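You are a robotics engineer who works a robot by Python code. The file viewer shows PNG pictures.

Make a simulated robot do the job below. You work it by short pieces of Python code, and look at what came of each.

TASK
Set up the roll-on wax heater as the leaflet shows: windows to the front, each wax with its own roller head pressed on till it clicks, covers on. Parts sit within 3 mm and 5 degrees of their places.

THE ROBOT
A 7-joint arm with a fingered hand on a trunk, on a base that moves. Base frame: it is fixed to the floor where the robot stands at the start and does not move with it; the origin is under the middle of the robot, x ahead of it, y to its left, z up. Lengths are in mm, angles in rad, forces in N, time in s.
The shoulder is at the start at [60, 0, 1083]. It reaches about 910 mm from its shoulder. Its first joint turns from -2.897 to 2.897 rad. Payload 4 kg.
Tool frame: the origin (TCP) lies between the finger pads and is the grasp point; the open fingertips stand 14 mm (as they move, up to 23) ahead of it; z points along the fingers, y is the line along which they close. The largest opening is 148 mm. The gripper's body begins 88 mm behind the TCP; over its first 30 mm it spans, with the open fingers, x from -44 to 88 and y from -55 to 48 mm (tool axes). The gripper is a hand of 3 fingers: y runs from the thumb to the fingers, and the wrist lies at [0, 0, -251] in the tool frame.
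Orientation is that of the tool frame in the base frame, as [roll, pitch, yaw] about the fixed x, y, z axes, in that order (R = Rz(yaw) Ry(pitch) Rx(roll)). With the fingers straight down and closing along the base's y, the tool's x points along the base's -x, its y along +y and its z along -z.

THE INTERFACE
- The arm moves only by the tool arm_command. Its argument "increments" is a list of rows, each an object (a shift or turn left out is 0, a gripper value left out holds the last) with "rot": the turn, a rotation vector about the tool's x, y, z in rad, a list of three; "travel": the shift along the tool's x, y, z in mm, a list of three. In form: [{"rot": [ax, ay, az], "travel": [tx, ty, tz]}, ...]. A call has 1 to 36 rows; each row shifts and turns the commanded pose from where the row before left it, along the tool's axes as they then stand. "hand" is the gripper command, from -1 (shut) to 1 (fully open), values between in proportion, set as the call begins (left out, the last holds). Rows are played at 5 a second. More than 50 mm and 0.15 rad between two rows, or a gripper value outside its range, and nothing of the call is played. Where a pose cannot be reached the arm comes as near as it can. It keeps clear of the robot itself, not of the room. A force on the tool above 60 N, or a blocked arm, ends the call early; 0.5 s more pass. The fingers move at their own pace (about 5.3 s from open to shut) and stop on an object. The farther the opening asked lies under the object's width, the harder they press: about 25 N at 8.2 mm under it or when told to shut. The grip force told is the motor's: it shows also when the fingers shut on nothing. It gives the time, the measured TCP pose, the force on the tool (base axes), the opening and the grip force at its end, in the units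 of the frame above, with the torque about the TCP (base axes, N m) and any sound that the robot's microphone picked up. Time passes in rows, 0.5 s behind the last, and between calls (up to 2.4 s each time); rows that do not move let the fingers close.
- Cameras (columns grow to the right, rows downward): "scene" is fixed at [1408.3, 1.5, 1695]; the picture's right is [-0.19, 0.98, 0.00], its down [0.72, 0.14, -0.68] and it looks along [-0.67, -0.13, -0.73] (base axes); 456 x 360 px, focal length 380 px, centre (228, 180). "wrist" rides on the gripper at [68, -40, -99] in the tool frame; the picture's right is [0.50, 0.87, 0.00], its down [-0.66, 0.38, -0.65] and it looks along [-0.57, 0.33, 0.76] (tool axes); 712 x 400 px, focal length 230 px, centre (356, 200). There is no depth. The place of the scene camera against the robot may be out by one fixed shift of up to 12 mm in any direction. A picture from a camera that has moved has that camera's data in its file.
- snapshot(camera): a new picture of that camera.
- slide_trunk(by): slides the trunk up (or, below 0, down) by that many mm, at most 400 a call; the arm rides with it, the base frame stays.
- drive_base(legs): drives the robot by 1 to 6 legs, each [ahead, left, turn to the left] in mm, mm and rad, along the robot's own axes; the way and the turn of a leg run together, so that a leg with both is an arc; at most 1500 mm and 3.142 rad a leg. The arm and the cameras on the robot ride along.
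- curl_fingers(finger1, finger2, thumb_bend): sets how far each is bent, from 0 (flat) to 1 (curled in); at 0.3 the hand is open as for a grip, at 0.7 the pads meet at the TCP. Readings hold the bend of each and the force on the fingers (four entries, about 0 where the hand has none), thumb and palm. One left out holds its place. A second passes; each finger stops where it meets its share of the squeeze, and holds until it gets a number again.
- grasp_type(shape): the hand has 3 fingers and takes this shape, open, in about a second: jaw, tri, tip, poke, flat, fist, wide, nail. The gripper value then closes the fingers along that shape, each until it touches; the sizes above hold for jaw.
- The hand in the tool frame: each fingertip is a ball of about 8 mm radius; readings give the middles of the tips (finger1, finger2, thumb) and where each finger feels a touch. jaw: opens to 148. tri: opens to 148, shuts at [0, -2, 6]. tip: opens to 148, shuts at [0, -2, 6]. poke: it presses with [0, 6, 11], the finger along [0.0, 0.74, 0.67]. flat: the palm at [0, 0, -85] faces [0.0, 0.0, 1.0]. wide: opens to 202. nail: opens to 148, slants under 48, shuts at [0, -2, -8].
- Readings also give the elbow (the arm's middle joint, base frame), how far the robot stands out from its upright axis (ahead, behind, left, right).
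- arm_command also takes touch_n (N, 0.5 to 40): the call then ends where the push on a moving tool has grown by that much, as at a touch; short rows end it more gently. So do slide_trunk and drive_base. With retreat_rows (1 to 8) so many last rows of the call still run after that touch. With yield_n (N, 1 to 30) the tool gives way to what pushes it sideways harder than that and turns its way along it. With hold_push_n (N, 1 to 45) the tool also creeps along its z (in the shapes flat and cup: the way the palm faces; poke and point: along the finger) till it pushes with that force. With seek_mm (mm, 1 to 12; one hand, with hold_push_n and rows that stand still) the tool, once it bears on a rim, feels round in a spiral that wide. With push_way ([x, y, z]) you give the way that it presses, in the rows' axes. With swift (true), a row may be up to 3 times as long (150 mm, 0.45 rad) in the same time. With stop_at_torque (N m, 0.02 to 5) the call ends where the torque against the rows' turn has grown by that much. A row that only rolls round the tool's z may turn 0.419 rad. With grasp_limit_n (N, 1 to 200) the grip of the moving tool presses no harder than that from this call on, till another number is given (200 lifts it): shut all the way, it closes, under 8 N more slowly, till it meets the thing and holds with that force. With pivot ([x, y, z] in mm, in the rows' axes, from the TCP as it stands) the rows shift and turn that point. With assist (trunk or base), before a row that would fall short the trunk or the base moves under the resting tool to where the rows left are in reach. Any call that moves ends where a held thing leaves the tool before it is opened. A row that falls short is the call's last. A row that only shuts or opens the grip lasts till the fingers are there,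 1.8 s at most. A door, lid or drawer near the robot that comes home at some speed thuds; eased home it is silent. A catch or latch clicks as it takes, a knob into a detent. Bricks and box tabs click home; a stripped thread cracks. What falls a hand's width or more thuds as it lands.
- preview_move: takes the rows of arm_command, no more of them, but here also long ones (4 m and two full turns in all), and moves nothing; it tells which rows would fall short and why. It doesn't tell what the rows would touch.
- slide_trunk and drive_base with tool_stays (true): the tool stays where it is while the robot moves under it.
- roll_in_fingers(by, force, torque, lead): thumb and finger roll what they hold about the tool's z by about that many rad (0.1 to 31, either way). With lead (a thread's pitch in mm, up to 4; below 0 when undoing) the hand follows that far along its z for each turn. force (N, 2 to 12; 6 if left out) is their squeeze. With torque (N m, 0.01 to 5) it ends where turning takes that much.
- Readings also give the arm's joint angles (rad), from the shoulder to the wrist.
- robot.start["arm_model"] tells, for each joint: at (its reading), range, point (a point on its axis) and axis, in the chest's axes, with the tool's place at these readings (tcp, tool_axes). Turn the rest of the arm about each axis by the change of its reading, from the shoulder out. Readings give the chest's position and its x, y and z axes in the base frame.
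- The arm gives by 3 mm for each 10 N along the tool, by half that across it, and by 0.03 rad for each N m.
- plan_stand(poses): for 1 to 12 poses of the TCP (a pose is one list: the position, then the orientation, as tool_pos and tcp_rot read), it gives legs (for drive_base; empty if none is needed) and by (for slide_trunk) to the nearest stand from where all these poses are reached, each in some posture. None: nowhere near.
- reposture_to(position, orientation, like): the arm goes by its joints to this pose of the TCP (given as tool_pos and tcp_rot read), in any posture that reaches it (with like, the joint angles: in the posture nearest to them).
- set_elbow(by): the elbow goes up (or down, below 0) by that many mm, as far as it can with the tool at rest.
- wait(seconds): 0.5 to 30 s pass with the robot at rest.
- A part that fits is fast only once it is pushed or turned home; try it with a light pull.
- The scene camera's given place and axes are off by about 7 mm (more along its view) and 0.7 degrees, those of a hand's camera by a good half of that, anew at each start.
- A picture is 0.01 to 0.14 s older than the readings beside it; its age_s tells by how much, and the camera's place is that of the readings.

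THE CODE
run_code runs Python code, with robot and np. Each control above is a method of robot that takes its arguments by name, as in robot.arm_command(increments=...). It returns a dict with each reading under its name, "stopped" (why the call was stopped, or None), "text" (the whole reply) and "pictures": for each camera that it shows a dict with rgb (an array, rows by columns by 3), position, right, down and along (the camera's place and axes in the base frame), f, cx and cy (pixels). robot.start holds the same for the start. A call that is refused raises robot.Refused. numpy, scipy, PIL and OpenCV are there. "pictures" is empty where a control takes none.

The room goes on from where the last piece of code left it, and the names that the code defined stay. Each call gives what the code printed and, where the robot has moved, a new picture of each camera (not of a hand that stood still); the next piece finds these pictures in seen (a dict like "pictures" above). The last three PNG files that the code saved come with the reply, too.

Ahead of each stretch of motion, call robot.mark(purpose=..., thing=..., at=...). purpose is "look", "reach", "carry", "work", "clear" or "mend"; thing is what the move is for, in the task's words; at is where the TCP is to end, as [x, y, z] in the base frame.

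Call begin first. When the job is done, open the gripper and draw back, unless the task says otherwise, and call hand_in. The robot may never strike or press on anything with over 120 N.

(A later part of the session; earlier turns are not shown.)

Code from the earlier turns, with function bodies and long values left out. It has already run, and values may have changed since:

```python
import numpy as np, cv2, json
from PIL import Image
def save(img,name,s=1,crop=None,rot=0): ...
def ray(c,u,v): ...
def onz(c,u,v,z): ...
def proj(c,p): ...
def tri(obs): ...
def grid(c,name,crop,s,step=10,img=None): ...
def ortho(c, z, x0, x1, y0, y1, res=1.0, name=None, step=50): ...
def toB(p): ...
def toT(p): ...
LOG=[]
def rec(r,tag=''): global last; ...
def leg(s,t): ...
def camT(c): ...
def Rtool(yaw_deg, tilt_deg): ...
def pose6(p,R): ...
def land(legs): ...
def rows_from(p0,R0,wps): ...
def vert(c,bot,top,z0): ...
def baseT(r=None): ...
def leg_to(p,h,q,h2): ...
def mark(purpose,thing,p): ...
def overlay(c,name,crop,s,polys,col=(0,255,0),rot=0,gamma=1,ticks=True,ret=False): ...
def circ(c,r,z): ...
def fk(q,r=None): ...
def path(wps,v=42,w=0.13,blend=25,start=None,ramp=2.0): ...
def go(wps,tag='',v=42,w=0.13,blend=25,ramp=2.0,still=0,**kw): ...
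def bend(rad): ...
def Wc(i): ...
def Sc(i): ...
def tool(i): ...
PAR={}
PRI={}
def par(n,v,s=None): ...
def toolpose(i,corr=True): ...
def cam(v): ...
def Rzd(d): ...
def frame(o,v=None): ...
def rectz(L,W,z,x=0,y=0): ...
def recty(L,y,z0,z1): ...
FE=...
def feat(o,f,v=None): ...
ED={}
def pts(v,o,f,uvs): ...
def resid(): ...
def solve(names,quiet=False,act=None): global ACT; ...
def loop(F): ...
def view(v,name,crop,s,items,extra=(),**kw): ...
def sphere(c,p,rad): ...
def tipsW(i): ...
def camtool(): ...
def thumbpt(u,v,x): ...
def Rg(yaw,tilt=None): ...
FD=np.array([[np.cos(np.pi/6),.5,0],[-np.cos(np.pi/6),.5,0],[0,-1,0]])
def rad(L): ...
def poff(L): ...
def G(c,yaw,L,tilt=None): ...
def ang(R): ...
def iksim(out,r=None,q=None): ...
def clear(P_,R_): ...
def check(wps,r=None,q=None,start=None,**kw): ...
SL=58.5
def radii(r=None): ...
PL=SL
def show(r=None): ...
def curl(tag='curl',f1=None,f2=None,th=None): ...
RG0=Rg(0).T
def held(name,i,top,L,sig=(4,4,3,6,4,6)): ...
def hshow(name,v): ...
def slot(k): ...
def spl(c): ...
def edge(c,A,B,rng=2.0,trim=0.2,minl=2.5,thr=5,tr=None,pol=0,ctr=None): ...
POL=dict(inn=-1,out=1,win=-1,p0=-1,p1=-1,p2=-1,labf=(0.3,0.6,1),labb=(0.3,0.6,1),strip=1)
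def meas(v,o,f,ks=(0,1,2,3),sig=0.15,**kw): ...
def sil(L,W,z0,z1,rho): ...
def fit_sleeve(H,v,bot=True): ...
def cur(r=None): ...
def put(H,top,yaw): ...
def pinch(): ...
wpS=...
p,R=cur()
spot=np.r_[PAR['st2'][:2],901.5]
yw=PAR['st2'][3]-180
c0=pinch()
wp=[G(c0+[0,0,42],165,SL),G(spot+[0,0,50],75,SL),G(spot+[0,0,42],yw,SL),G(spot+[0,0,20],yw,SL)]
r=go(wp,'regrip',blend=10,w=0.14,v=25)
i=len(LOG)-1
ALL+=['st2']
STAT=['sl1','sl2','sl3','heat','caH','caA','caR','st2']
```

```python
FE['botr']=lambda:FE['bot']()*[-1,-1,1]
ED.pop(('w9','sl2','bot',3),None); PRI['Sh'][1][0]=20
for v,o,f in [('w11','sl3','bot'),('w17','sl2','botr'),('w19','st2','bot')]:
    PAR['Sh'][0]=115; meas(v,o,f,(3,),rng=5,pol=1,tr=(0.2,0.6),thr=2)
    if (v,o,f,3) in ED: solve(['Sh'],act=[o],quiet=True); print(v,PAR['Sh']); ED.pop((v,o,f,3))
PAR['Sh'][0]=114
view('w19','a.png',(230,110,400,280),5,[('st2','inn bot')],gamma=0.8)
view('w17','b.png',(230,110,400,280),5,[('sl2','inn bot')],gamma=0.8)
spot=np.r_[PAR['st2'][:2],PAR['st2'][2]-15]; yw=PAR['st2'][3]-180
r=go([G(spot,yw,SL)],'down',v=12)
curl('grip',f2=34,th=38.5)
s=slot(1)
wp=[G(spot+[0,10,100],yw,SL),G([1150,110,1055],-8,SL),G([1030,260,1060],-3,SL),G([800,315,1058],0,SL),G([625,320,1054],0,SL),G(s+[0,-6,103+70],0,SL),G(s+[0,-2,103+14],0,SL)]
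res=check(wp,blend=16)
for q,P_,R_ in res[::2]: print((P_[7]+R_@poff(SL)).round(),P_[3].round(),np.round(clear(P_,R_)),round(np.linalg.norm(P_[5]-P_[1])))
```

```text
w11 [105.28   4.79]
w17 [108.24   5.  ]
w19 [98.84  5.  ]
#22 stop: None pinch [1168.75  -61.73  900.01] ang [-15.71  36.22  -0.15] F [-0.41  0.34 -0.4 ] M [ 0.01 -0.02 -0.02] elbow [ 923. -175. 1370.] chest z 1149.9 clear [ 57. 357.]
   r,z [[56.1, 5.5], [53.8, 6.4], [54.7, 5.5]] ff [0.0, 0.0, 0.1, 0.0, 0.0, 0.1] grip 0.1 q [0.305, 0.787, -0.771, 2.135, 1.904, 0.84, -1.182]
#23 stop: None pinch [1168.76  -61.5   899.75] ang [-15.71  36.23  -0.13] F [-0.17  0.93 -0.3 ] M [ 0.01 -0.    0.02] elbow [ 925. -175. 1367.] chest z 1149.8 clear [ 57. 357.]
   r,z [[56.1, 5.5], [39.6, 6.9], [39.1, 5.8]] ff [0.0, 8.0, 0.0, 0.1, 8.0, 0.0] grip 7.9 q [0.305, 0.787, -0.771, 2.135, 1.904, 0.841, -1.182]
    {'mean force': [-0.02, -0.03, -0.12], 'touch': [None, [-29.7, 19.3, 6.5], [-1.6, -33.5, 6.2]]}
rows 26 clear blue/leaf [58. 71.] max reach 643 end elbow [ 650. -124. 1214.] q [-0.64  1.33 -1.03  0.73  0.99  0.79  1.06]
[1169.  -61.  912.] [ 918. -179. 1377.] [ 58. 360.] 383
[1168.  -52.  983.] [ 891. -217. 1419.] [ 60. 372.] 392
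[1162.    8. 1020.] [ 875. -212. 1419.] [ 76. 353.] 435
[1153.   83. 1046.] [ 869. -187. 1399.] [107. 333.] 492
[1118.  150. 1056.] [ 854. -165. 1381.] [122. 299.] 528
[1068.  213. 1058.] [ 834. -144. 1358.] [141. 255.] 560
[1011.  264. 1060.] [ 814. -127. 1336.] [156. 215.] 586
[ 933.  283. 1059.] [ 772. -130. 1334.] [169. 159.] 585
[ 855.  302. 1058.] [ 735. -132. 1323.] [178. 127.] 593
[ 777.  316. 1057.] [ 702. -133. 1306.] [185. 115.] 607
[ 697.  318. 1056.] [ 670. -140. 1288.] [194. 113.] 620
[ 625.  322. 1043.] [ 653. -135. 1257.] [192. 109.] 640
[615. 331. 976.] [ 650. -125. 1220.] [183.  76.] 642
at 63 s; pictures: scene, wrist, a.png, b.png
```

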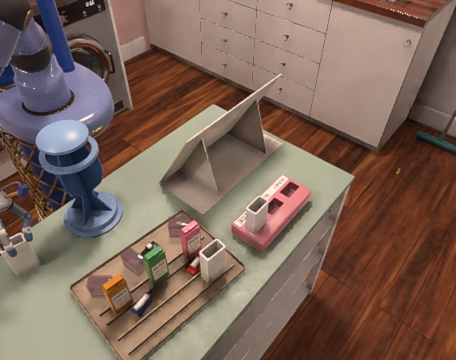

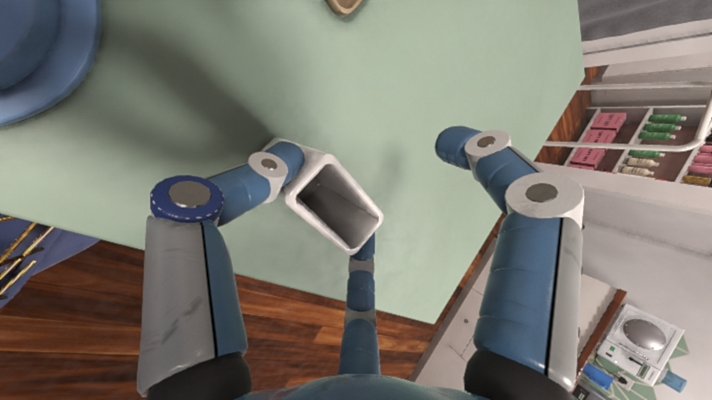

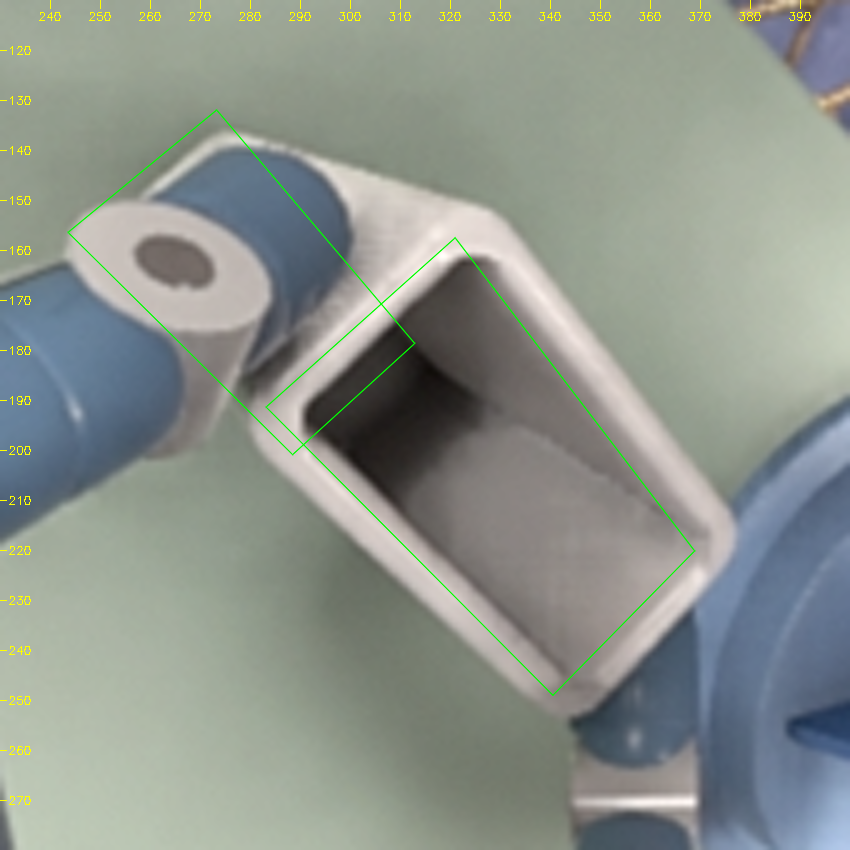

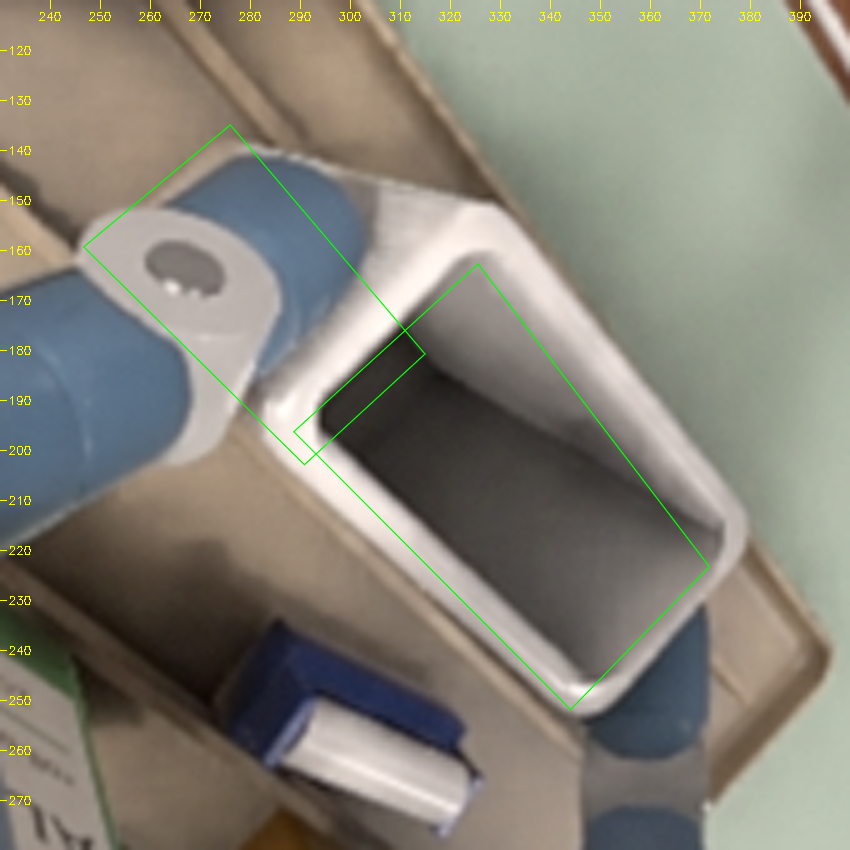

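```python
PAR['Sh'][:]=[107,4.8]; ALL.remove('Sh')
for i in (11,12,13,17,18,19,23):
    r=LOG[i]; T=(np.array(r['fingertips'])-poff(SL))@RG0
    print(i,r['bend'],r['opening'],r['grip_force'],r['fingertips'][1:],T[1],T[2])
held('H2b',23,15,SL,sig=(4,4,1.5,6,3,6)); PAR['H2b'][1]+=3
fit_sleeve('H2b','w23')
view('w23','a.png',(230,110,400,280),5,[('H2b','inn out end bot')])
```

```text
11 [0.44, 0.51, 0.54] 65.8 12.4 [[-35.9, 23.5, 7.9], [0.8, -38.0, 6.2]] [38.3   2.87 -0.26] [-33.31   2.71   1.72]
12 [0.44, 0.51, 0.54] 65.8 12.6 [[-37.3, 22.1, 7.5], [0.8, -38.0, 6.2]] [37.79  1.09 -1.06] [-33.31   2.71   1.72]
13 [0.44, 0.51, 0.53] 65.5 13.3 [[-35.8, 23.8, 7.8], [0.1, -37.1, 5.1]] [38.51  3.   -0.04] [-32.18   1.93   2.52]
17 [0.44, 0.53, 0.52] 68.3 10.9 [[-32.8, 22.2, 6.5], [0.4, -39.7, 6.5]] [35.63  3.69  2.06] [-34.58   1.91   0.77]
18 [0.44, 0.52, 0.53] 68.2 11.1 [[-34.2, 20.6, 7.8], [0.4, -39.7, 6.5]] [34.94  2.83 -0.17] [-34.58   1.91   0.77]
19 [0.44, 0.53, 0.52] 69.9 5.3 [[-35.0, 20.1, 5.6], [0.6, -42.6, 5.3]] [34.91  0.77  1.06] [-37.19   0.18   0.99]
23 [0.44, 0.52, 0.53] 66.8 7.9 [[-32.1, 23.7, 6.9], [-0.2, -39.1, 5.8]] [36.57  5.02  2.54] [-33.76   1.32   1.21]
rms 0.68
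  H2b [  1.19 -11.17  -0.29  -0.27   0.12   4.4 ] +- [0.16 0.07 0.23 0.22 0.09 0.31]
H2b rel [ 1.19  2.71  2.2  -0.27  0.12  4.4 ] world top [1170.58  -59.27  916.96] ypr [-11.3   -0.05  -0.02]
 bottom [1170.6   -59.38  809.96]
at 63 s; pictures: a.png
```

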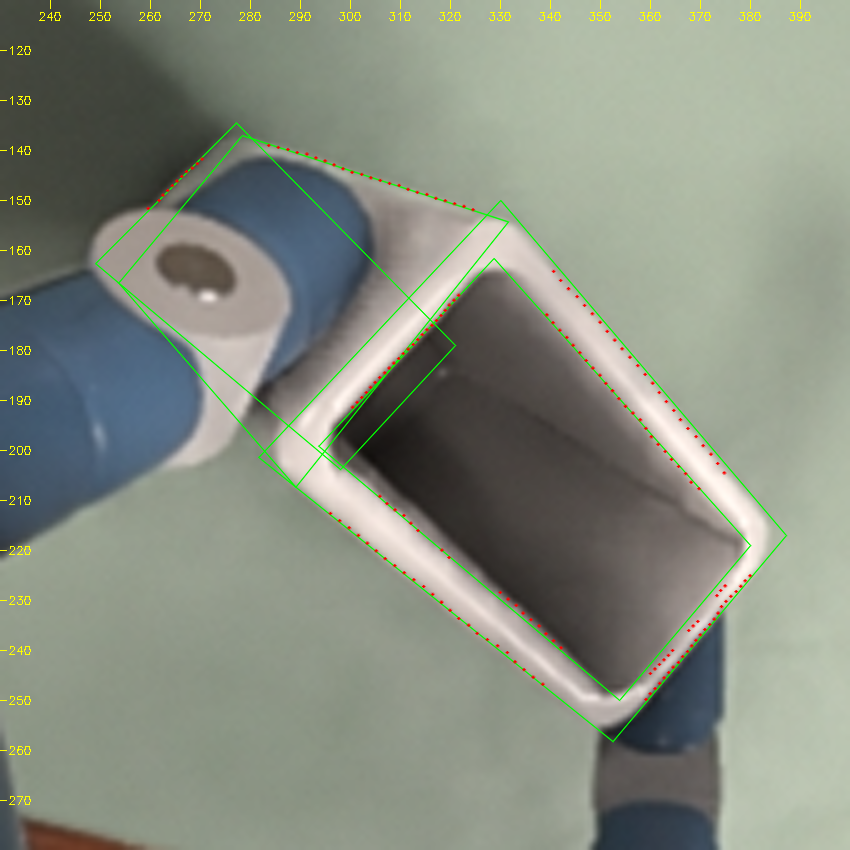

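```python
wp=[G(spot+[0,10,100],yw,SL),G([1150,110,1058],-8,SL),G([1030,260,1062],-3,SL),G([800,315,1058],-3,SL),G([625,320,1054],-3,SL),G(s+[0,-6,103+70],-3,SL),G(s+[-1,-2.5,103+13],-3,SL)]
mark('carry','middle heater sleeve to the ROSE pocket',G(s+[0,0,70],0,SL)[0])
r=go(wp,'hover',blend=16,v=38,ramp=3)
i=len(LOG)-1;v='w%d'%i
meas(v,'heat','p0',rng=3); solve(['v%d'%i],act=['heat'])
held('H2c',i,15,SL,sig=(4,4,1.5,6,3,6)); PAR['H2c']=PAR['H2b'].copy()
fit_sleeve('H2c',v); print(slot(1))
view(v,'a.png',(230,110,400,280),6,[('H2c','inn out end bot'),('heat','p1')])
view('s%d'%i,'c.png',(235,150,320,245),10,[('H2c','inn bot'),('heat','p1')])
```

```text
#24 stop: None pinch [611.67 328.19 960.56] ang [-2.67 35.98  0.14] F [-0.54  0.16 -1.1 ] M [-0.01  0.03 -0.02] elbow [ 645. -128. 1210.] chest z 1147.8 clear [183.  67.]
   r,z [[56.1, 5.5], [41.8, 6.8], [38.2, 5.4]] ff [0.1, 8.1, 0.0, 0.0, 8.2, 0.0] grip 8.0 q [-0.649, 1.33, -1.042, 0.724, 0.956, 0.799, 1.148]
    {'touch': [None, [-29.5, 19.8, 6.6], [-1.8, -33.6, 5.8]]}
rms 0.35
  v24 [-0.34  0.22  0.67  0.08  0.33 -0.06] +- [0.12 0.13 0.32 0.68 0.68 0.69]
rms 0.73
  H2c [  3.15 -10.26  -0.67  -0.39   1.18   4.23] +- [0.17 0.07 0.23 0.23 0.1  0.33]
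H2c rel [ 3.15  3.61  1.82 -0.39  1.18  4.23] world top [614.69 331.88 978.04] ypr [ 1.55 -0.35  1.35]
 bottom [612.18 331.16 871.07]
[615.18 333.82 846.6 ]
at 69 s; pictures: scene, wrist, a.png, c.png
```

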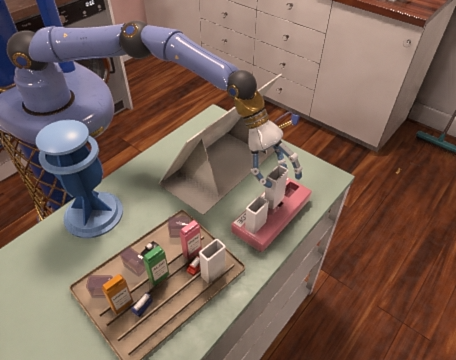

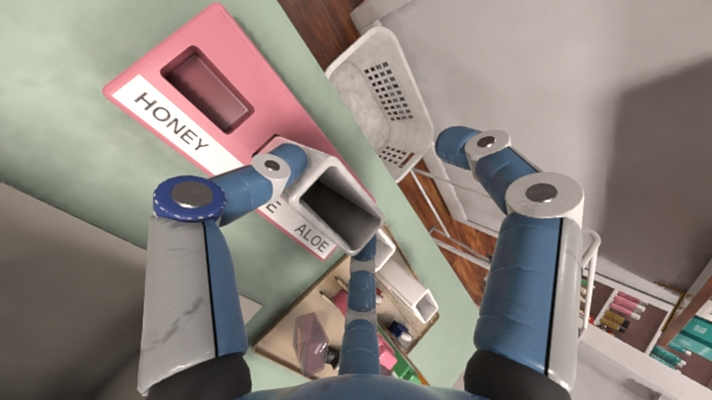

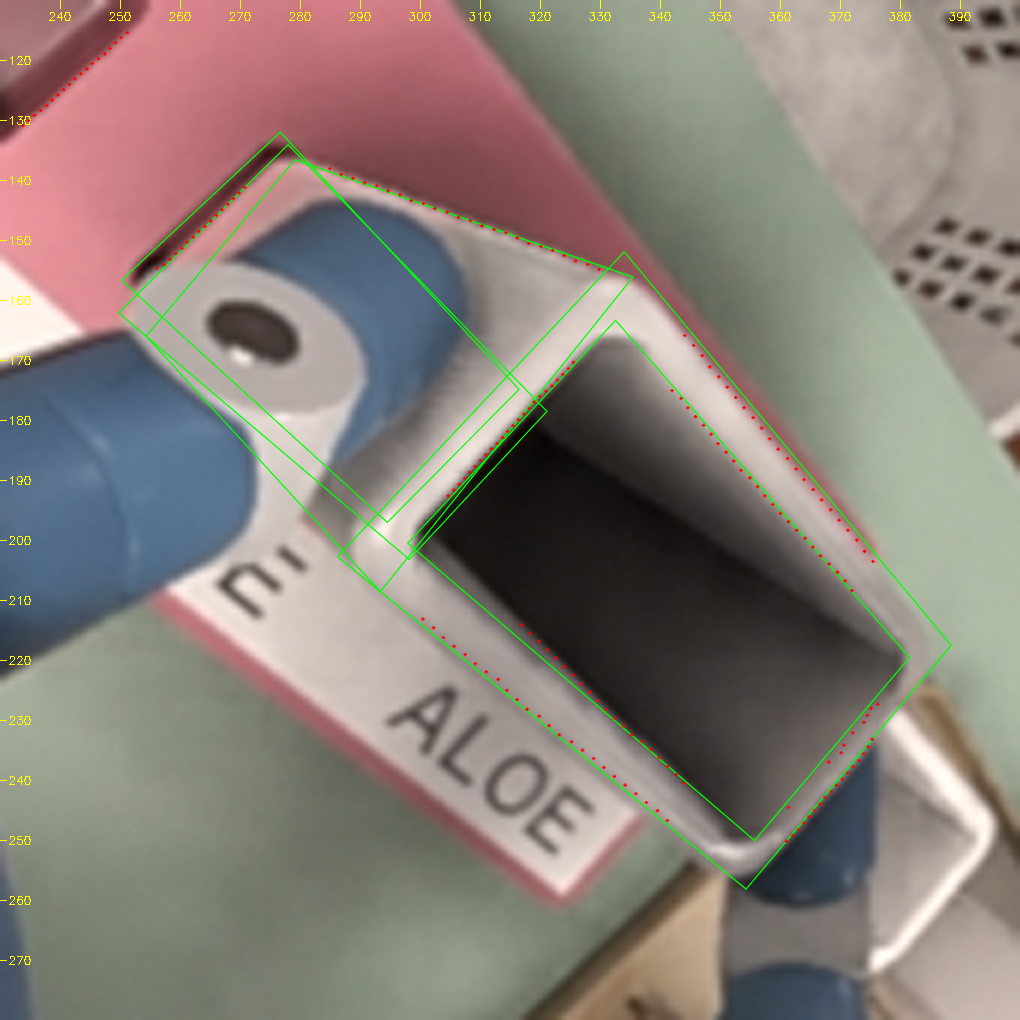

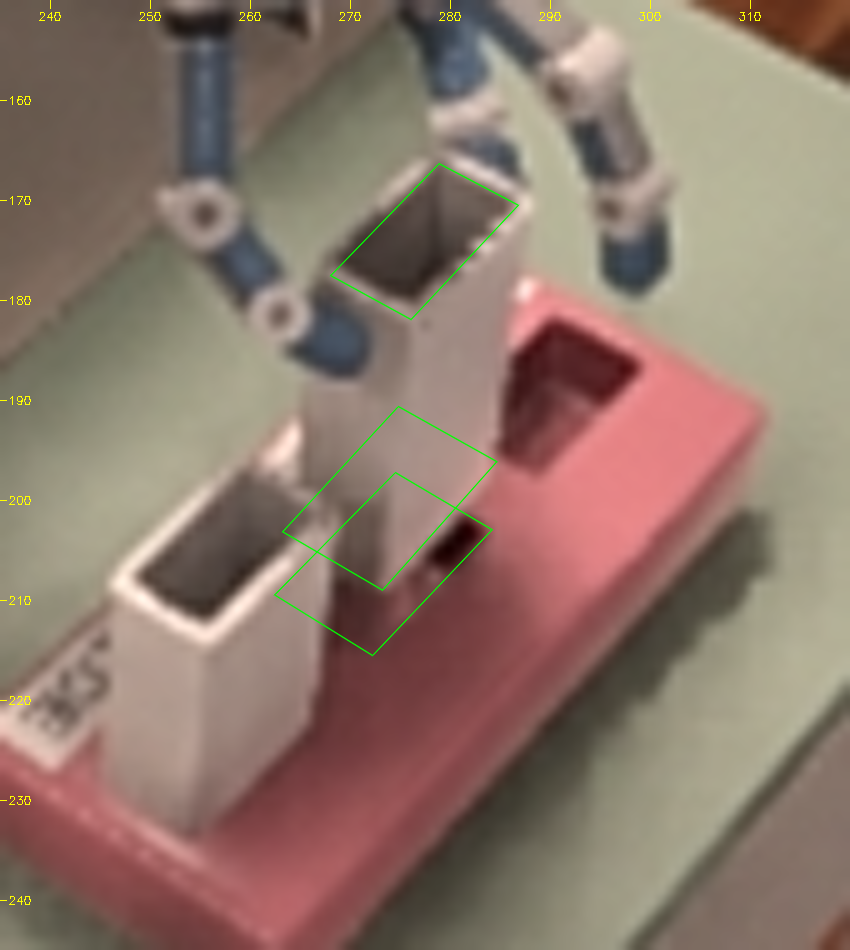

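```python
s=slot(1)
wp=[put('H2c',s+[0,0,117+8],0.1),put('H2c',s+[0,0,117-38],0.1)]
res=check(wp)
r=go(wp,'insert',v=5,w=0.015,blend=2,touch_n=4)
```

```text
rows 4 clear blue/leaf [177.  30.] max reach 646 end elbow [ 644. -123. 1176.] q [-0.65  1.43 -1.06  0.69  0.95  0.74  1.22]
#25 stop: stopped in row 14: the force on the tool changed by as much as was asked; the commanded pose now lies on the row's line, as far along as the tool got pinch [611.79 329.33 912.8 ] ang [-4.07 36.24 -1.45] F [-1.48 -0.01 -1.1 ] M [-0.    0.11  0.03] elbow [ 645. -124. 1178.] chest z 1147.7 clear [177.  34.]
   r,z [[56.1, 5.5], [42.1, 6.8], [36.9, 5.9]] ff [0.1, 8.0, 0.0, 0.0, 9.6, 0.1] grip 8.4 q [-0.644, 1.424, -1.045, 0.681, 0.929, 0.747, 1.227]
    {'touch': [None, [-31.0, 20.8, 6.8], [-2.3, -32.7, 5.7]], 'stopped in row 14': "the force on the tool changed by as much as was asked; the commanded pose now lies on the row's line, as far along as the tool got"}
at 73 s; pictures: scene, wrist
```

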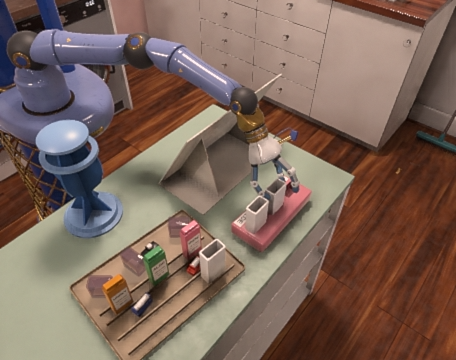

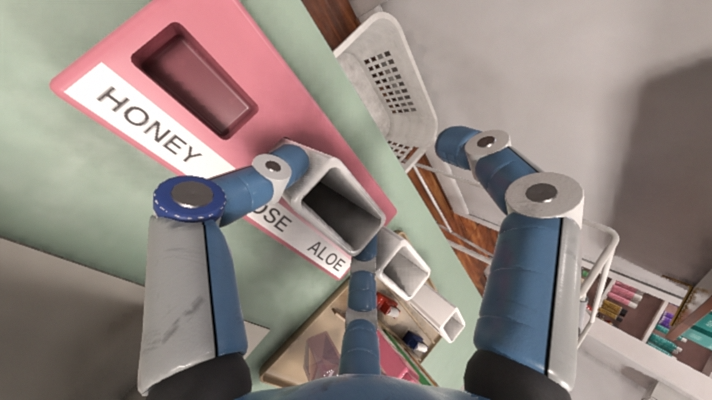

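```python
c0=pinch();p,R=cur()
mark('clear','heater sleeve in the ROSE pocket',p+[0,-8,50])
curl('open',f2=51,th=52)
c=np.r_[PAR['sl1'][:2],PAR['zsl']-15]
mark('reach','last heater sleeve',G(c,-6.8,SL)[0])
wp=[(p+[0,-10,66],R),G(c+[0,-10,72],-6.8,SL),G(c+[0,-2,20],-6.8,SL)]
res=check(wp,blend=15)
r=go(wp,'pre1',blend=15,v=38,ramp=3)
```

```text
#26 stop: None pinch [612.59 330.05 913.55] ang [-4.24 36.21 -1.56] F [-0.28 -0.95  0.4 ] M [ 0.05  0.01 -0.1 ] elbow [ 645. -124. 1178.] chest z 1147.8 clear [177.  34.]
   r,z [[56.1, 5.5], [52.2, 5.9], [53.0, 6.4]] ff [0.0, 1.1, 0.0, 0.0, 0.0, 0.1] grip 0.8 q [-0.644, 1.426, -1.049, 0.679, 0.927, 0.749, 1.232]
    {'mean force': [-1.33, 0.52, 0.0], 'touch': [None, [-50.1, 43.1, -2.3], None]}
rows 12 clear blue/leaf [129.  45.] max reach 645 end elbow [ 750.  -95. 1250.] q [-0.3   1.19 -0.78  1.06  1.13  0.59  0.5 ]
#27 stop: None pinch [872.81 326.38 923.45] ang [-6.88 36.23  0.24] F [-0.25 -0.59  0.5 ] M [-0.02 -0.01  0.  ] elbow [ 752.  -94. 1252.] chest z 1148.2 clear [129.  93.]
   r,z [[56.1, 5.5], [49.4, 2.8], [53.0, 6.4]] ff [0.0, 0.0, 0.0, 0.0, 0.0, 0.0] grip 0.1 q [-0.297, 1.183, -0.763, 1.072, 1.126, 0.572, 0.496]
at 77 s; pictures: scene, wrist
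```

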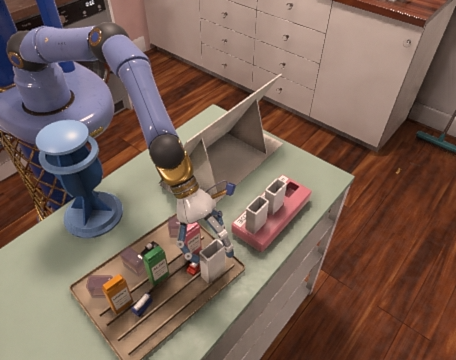

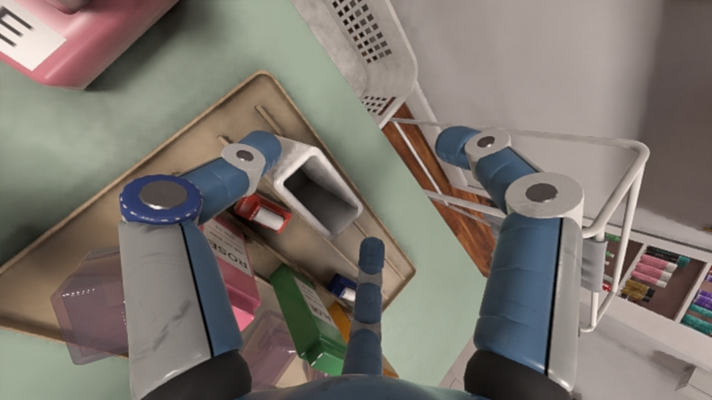

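```python
def ftip(i,L=None): return ((np.array(LOG[i]['fingertips'])-poff(L or PL))@RG0)
for i in (9,11,14,15,17,20,22,23,24,25,26,27):
    T=np.array(LOG[i]['fingertips']); print(i,LOG[i]['tag'],LOG[i]['bend'],'lateral',np.round([np.cross(FD[k],T[k])[2] for k in range(3)],1),ftip(i)[1],ftip(i)[2])
par('SA',np.r_[slot(2)[:2],931,0]);par('SR',np.r_[slot(1)[:2],931,0])
view('s27','c.png',(230,160,320,255),10,[('SA','inn'),('SR','inn'),('heat','p0')])
view('w27','a.png',(230,110,400,280),5,[('sl1','inn out')])
```

```text
9 in3 [0.44, 0.45, 0.45] lateral [ 0.9 -0.   0. ] [48.45 -4.83 -4.25] [-48.24  -4.66  -4.38]
11 grip [0.44, 0.51, 0.54] lateral [ 0.9 -2.4  0.8] [38.3   2.87 -0.26] [-33.31   2.71   1.72]
14 open [0.44, 0.46, 0.46] lateral [ 0.9 -0.6  0.6] [46.37 -3.43 -3.11] [-45.94  -3.09  -3.11]
15 pre2 [0.44, 0.46, 0.46] lateral [ 0.9 -0.2  0.6] [45.14 -3.76 -2.11] [-45.94  -3.09  -3.11]
17 grip [0.44, 0.53, 0.52] lateral [ 0.9 -2.8  0.4] [35.63  3.69  2.06] [-34.58   1.91   0.77]
20 open [0.44, 0.45, 0.44] lateral [0.9 0.1 0. ] [46.51 -4.17 -3.53] [-47.37  -5.02  -3.03]
22 down [0.44, 0.45, 0.44] lateral [0.9 0.1 0. ] [46.51 -4.17 -3.53] [-47.37  -5.02  -3.03]
23 grip [0.44, 0.52, 0.53] lateral [ 0.9 -4.5 -0.2] [36.57  5.02  2.54] [-33.76   1.32   1.21]
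24 hover [0.44, 0.52, 0.54] lateral [ 0.9 -5.6 -0.1] [39.04  4.9   2.57] [-33.03   1.52   1.85]
25 insert [0.44, 0.52, 0.54] lateral [ 0.9 -6.7 -0.9] [39.76  5.52  3.02] [-31.51   1.78   1.42]
26 open [0.44, 0.46, 0.46] lateral [ 0.9 -7.5 -0.3] [48.93  1.52  1.23] [-45.75  -4.02  -3.41]
27 pre1 [0.44, 0.48, 0.46] lateral [  0.9 -12.1  -0.3] [48.83  4.04  6.89] [-45.75  -4.02  -3.41]
at 77 s; pictures: c.png, a.png
```

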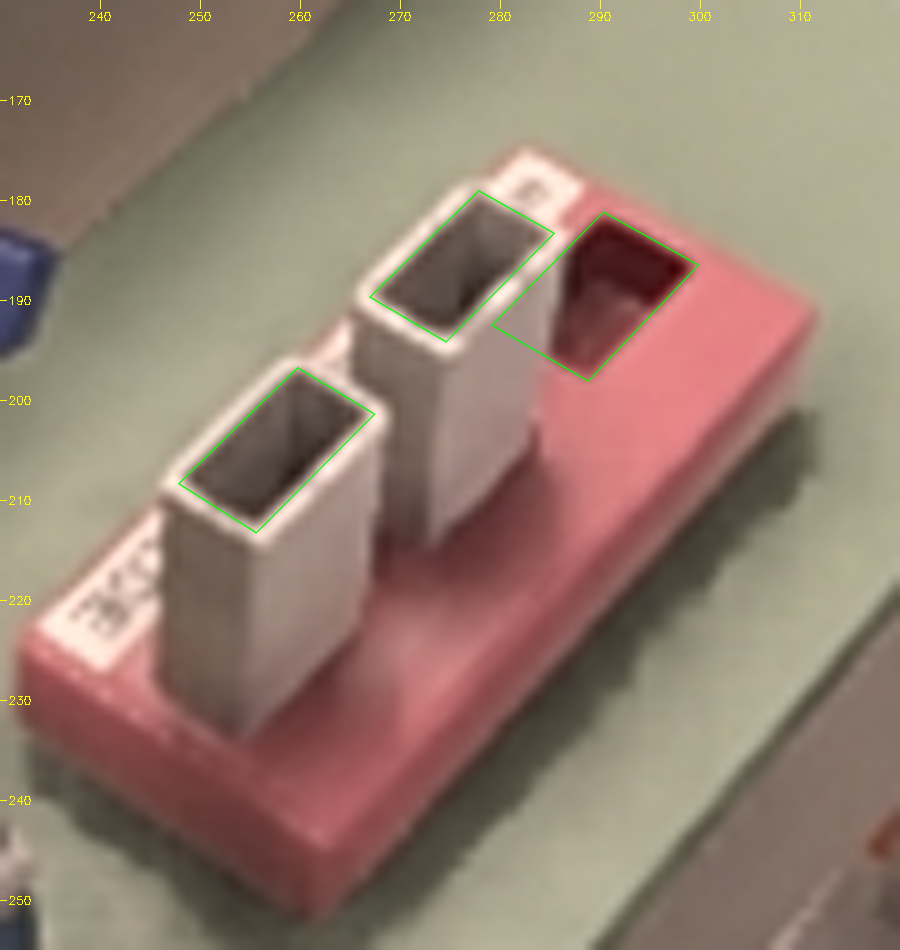

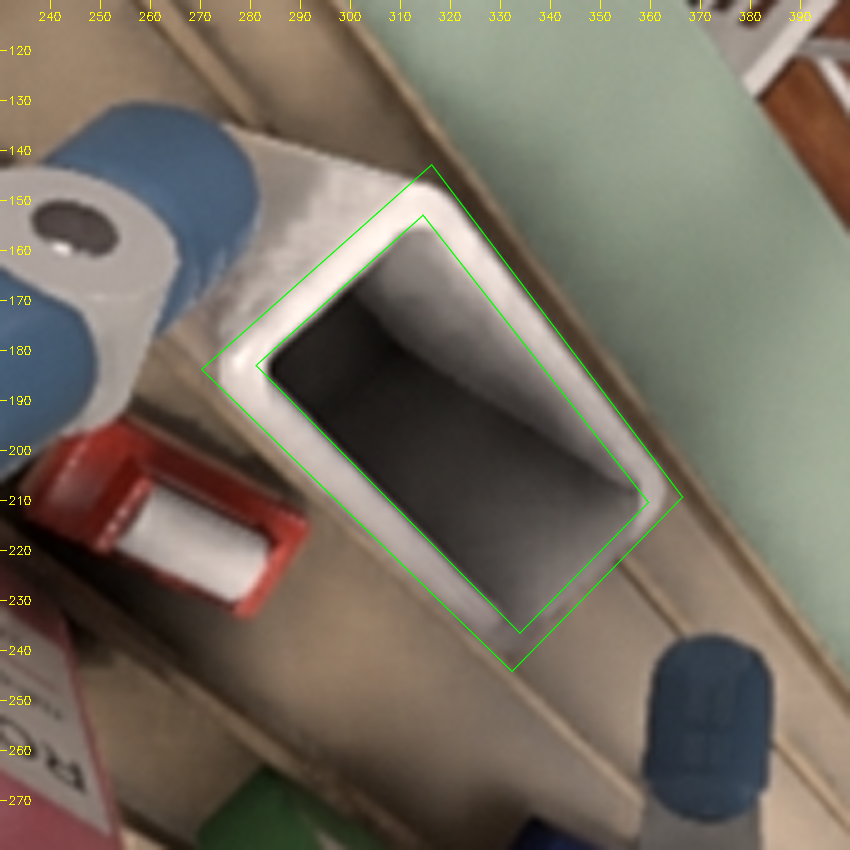

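```python
def hv(r_): return float((r_-8)/37-1)
meas('w27','sl1','inn',rng=3); PRI['v27'][1][2]=0.15; solve(['v27'],act=['sl1'])
r=go([G(c,-6.8,SL)],'down',v=10,hand=hv(51))
def lat(i=-1):
    T=np.array(LOG[i]['fingertips']); print('   lateral',np.round([np.cross(FD[k],T[k])[2] for k in range(3)],1),'f2',ftip(i)[1],'th',ftip(i)[2]); return np.cross(FD[1],T[1])[2]
if abs(lat())<2.5:
    curl('grip',f2=36,th=38); lat()
```

```text
rms 0.53
  v27 [-0.05  0.09  0.17 -0.05 -0.22 -0.02] +- [0.12 0.09 0.14 0.7  0.7  0.7 ]
#28 stop: None pinch [871.41 328.92 905.48] ang [-6.98 35.86 -0.1 ] F [-0.41  0.34  1.  ] M [0. 0. 0.] elbow [ 752.  -93. 1239.] chest z 1148.2 clear [121.  80.]
   r,z [[50.1, 6.4], [50.9, 5.2], [51.0, 6.2]] ff [0.1, 0.1, 0.0, 0.0, 0.1, 0.1] grip 0.1 q [-0.288, 1.222, -0.754, 1.044, 1.124, 0.559, 0.508]
   lateral [-0.8 -1.1  0.3] f2 [44.61 -2.87 -1.1 ] th [-44.32  -2.9   -2.36]
#29 stop: None pinch [871.2  329.07 905.23] ang [-6.94 35.89  0.01] F [0.38 0.55 0.  ] M [ 0.01 -0.02 -0.02] elbow [ 752.  -93. 1239.] chest z 1148.2 clear [121.  79.]
   r,z [[50.1, 6.4], [40.1, 5.8], [40.8, 6.0]] ff [0.1, 10.4, 0.0, 0.1, 10.3, 0.0] grip 10.4 q [-0.288, 1.222, -0.752, 1.044, 1.126, 0.559, 0.506]
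    {'mean force': [-0.09, 0.19, -0.06], 'touch': [None, [-31.0, 16.8, 5.5], [-3.1, -35.9, 6.5]]}
   lateral [-0.8 -1.2 -0.2] f2 [35.32  1.93  1.65] th [-35.23   0.75   0.55]
at 80 s; pictures: scene, wrist
```

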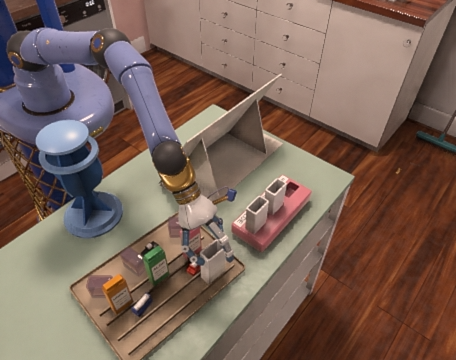

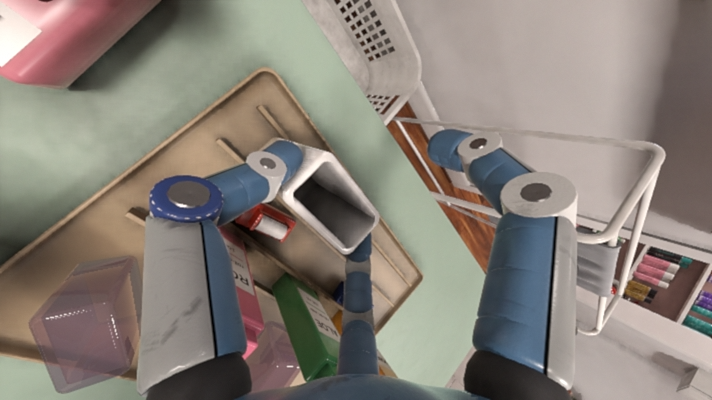

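```python
overlay(cam('w16'),'a.png',(10,70,340,340),4.5,[],gamma=0.7)
overlay(cam('w28'),'b.png',(10,230,160,400),7,[],gamma=0.8)
overlay(cam('w7'),'c.png',(70,0,340,100),5.5,[],gamma=0.8)
```

```text
at 80 s; pictures: a.png, b.png, c.png
```

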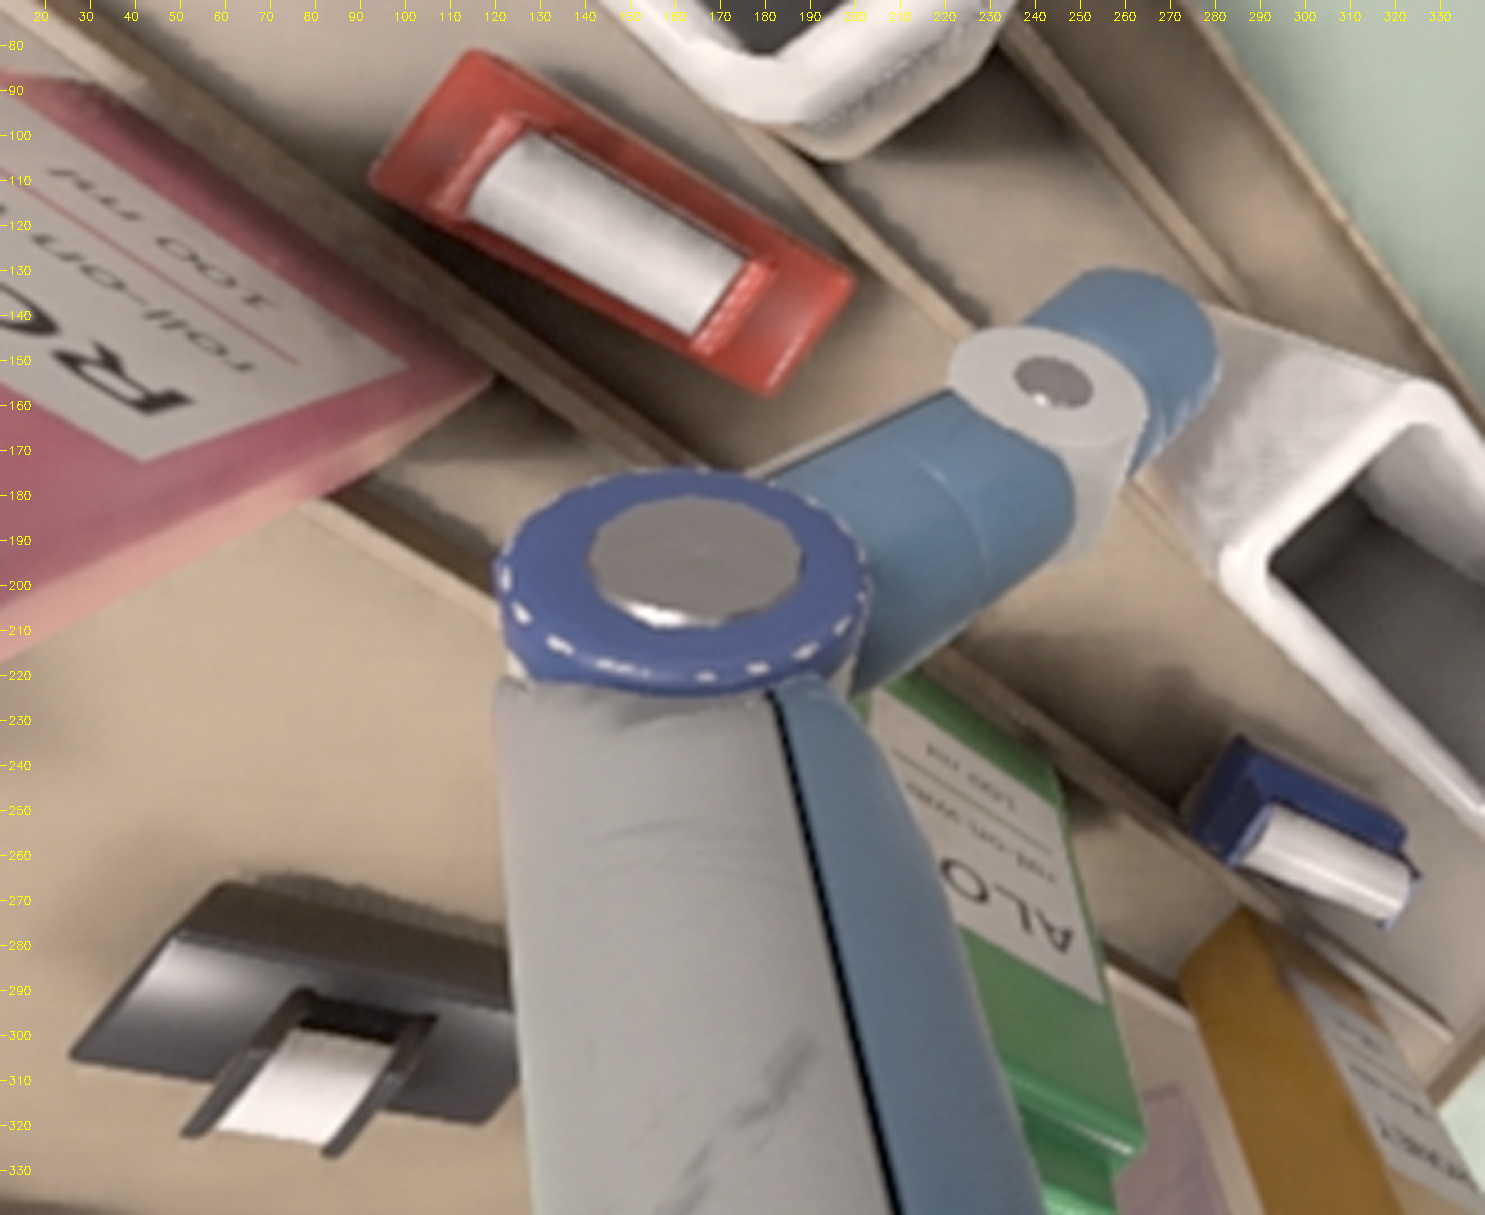

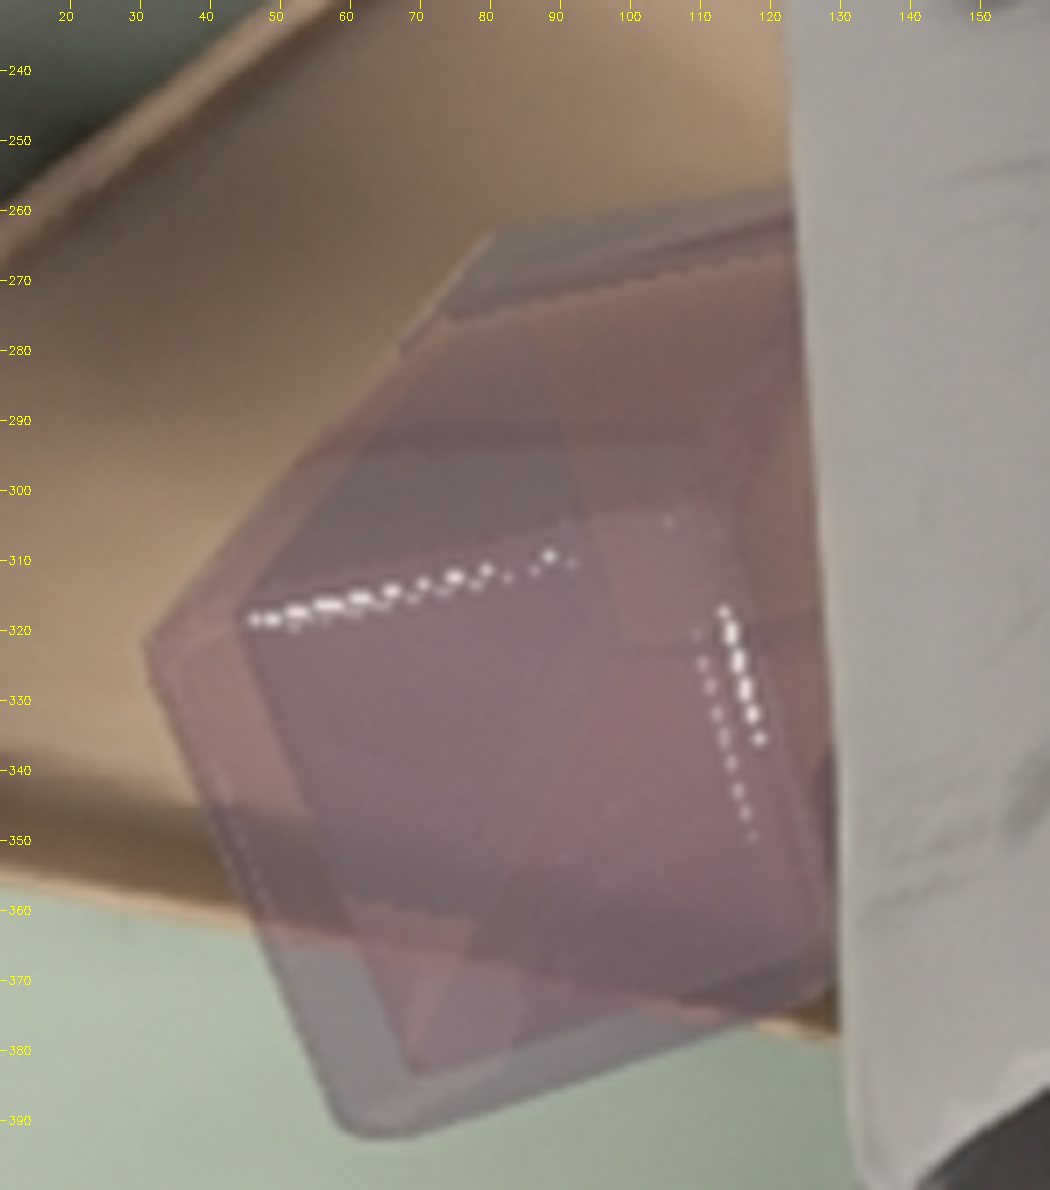

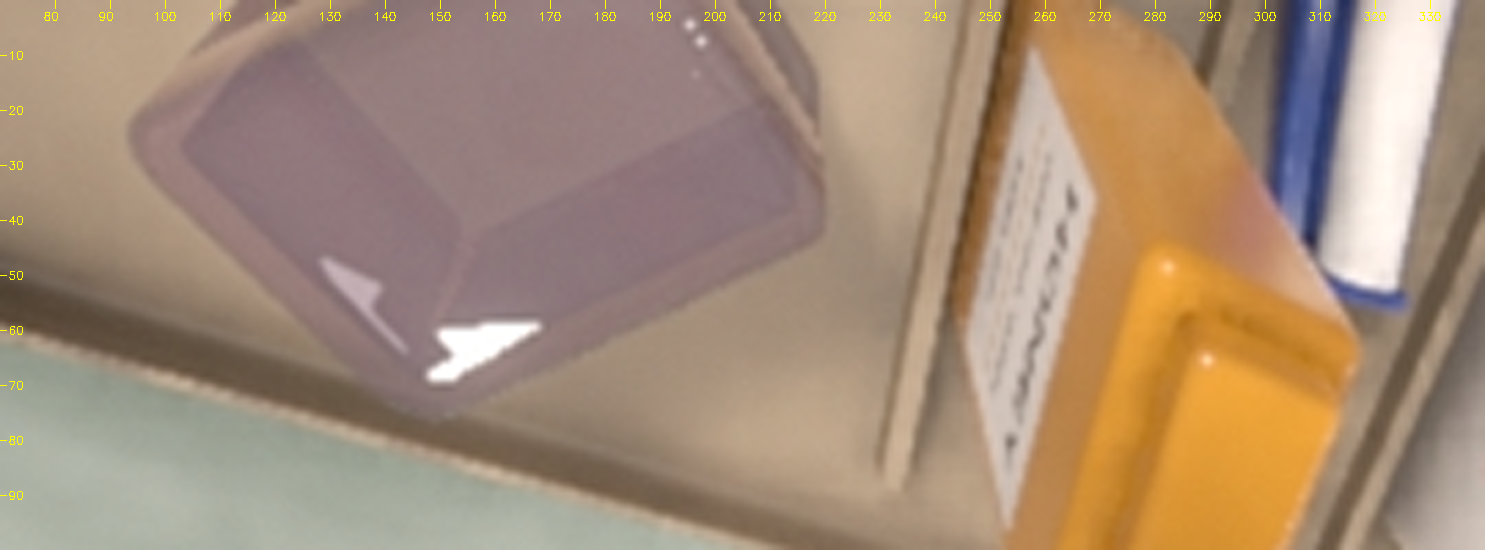

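```python
c16=cam('w16')
for nm,uvs in dict(red=[(91,111),(181,159),(200.5,132),(115,79)],black=[(25,305),(117,320),(143,294),(50,277)]).items():
    Q=np.array([onz(c16,*uv,816) for uv in uvs]); print(nm,Q.mean(0),[round(np.linalg.norm(Q[k]-Q[(k+1)%4]),1) for k in range(4)],np.degrees(np.arctan2(*(Q[1]-Q[0]+Q[2]-Q[3])[1::-1])))
print('red roller',tri([(c16,145,122),(cam('w28'),267,226),(cam('w5'),492,94),(cam('s4'),196,262)]))
print('black roller',tri([(c16,78,311),(cam('w5'),454.5,34.5),(cam('s4'),149,246),(cam('w4'),343.5,235)]))
print('blue roller',tri([(c16,305,262),(cam('s27'),141,300)]))
c28=cam('w28')
for z in (845,855,865):
    Q=np.array([onz(c28,*uv,z) for uv in [(30,320),(61,396),(138,367),(116,300)]]); print(z,Q.mean(0),[round(np.linalg.norm(Q[k]-Q[(k+1)%4]),1) for k in range(4)],Q[0])
print(onz(c28,80,262,803))
def box(L,W,z0,z1,p,R):
    A=rectz(L,W,z0)@R.T+p;B=rectz(L,W,z1)@R.T+p
    return [loop(A),loop(B)]+[np.array([A[k],B[k]]) for k in range(4)]
par('zco',855);par('co1',[834,168,52]);par('co2',[988,166,-12+180]);par('co3',[1088,150,-55]);par('Vd',[57,31,52],5)
ims=[ortho(cam('s27'),855,780,1160,90,240,0.3,step=20),ortho(cam('w5'),855,780,1160,90,240,0.3,step=20),ortho(cam('w5'),803,780,1160,90,240,0.3,step=20)]
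Image.fromarray(np.concatenate(ims,0)).save('a.png')
```

```text
red [888.92 282.36 816.  ] [np.float64(50.2), np.float64(24.7), np.float64(50.3), np.float64(24.4)] 6.529855279884588
black [934.43 151.57 816.  ] [np.float64(49.2), np.float64(25.9), np.float64(51.7), np.float64(22.7)] 5.7907209231294114
red roller (array([887.06, 282.38, 831.59]), [array([-2.4, -0.9]), array([2.2, 0.8]), array([ 0.1, -0.8]), array([0.3, 0.2])])
black roller (array([932.78, 153.76, 833.18]), [array([-1.7,  2. ]), array([-0.3,  0.2]), array([0.3, 0.3]), array([ 0.1, -0. ])])
blue roller (array([1049.54,  256.89,  837.41]), [array([-0.7,  2.3]), array([0.8, 0.6])])
845 [840.72 158.04 845.  ] [np.float64(63.1), np.float64(38.2), np.float64(61.5), np.float64(35.7)] [806.78 169.23 845.  ]
855 [838.47 167.34 855.  ] [np.float64(59.6), np.float64(36.1), np.float64(58.1), np.float64(33.8)] [806.4  177.91 855.  ]
865 [836.21 176.64 865.  ] [np.float64(56.2), np.float64(34.0), np.float64(54.7), np.float64(31.8)] [806.02 186.6  865.  ]
[805.93 183.23 803.  ]
at 80 s; pictures: a.png
```

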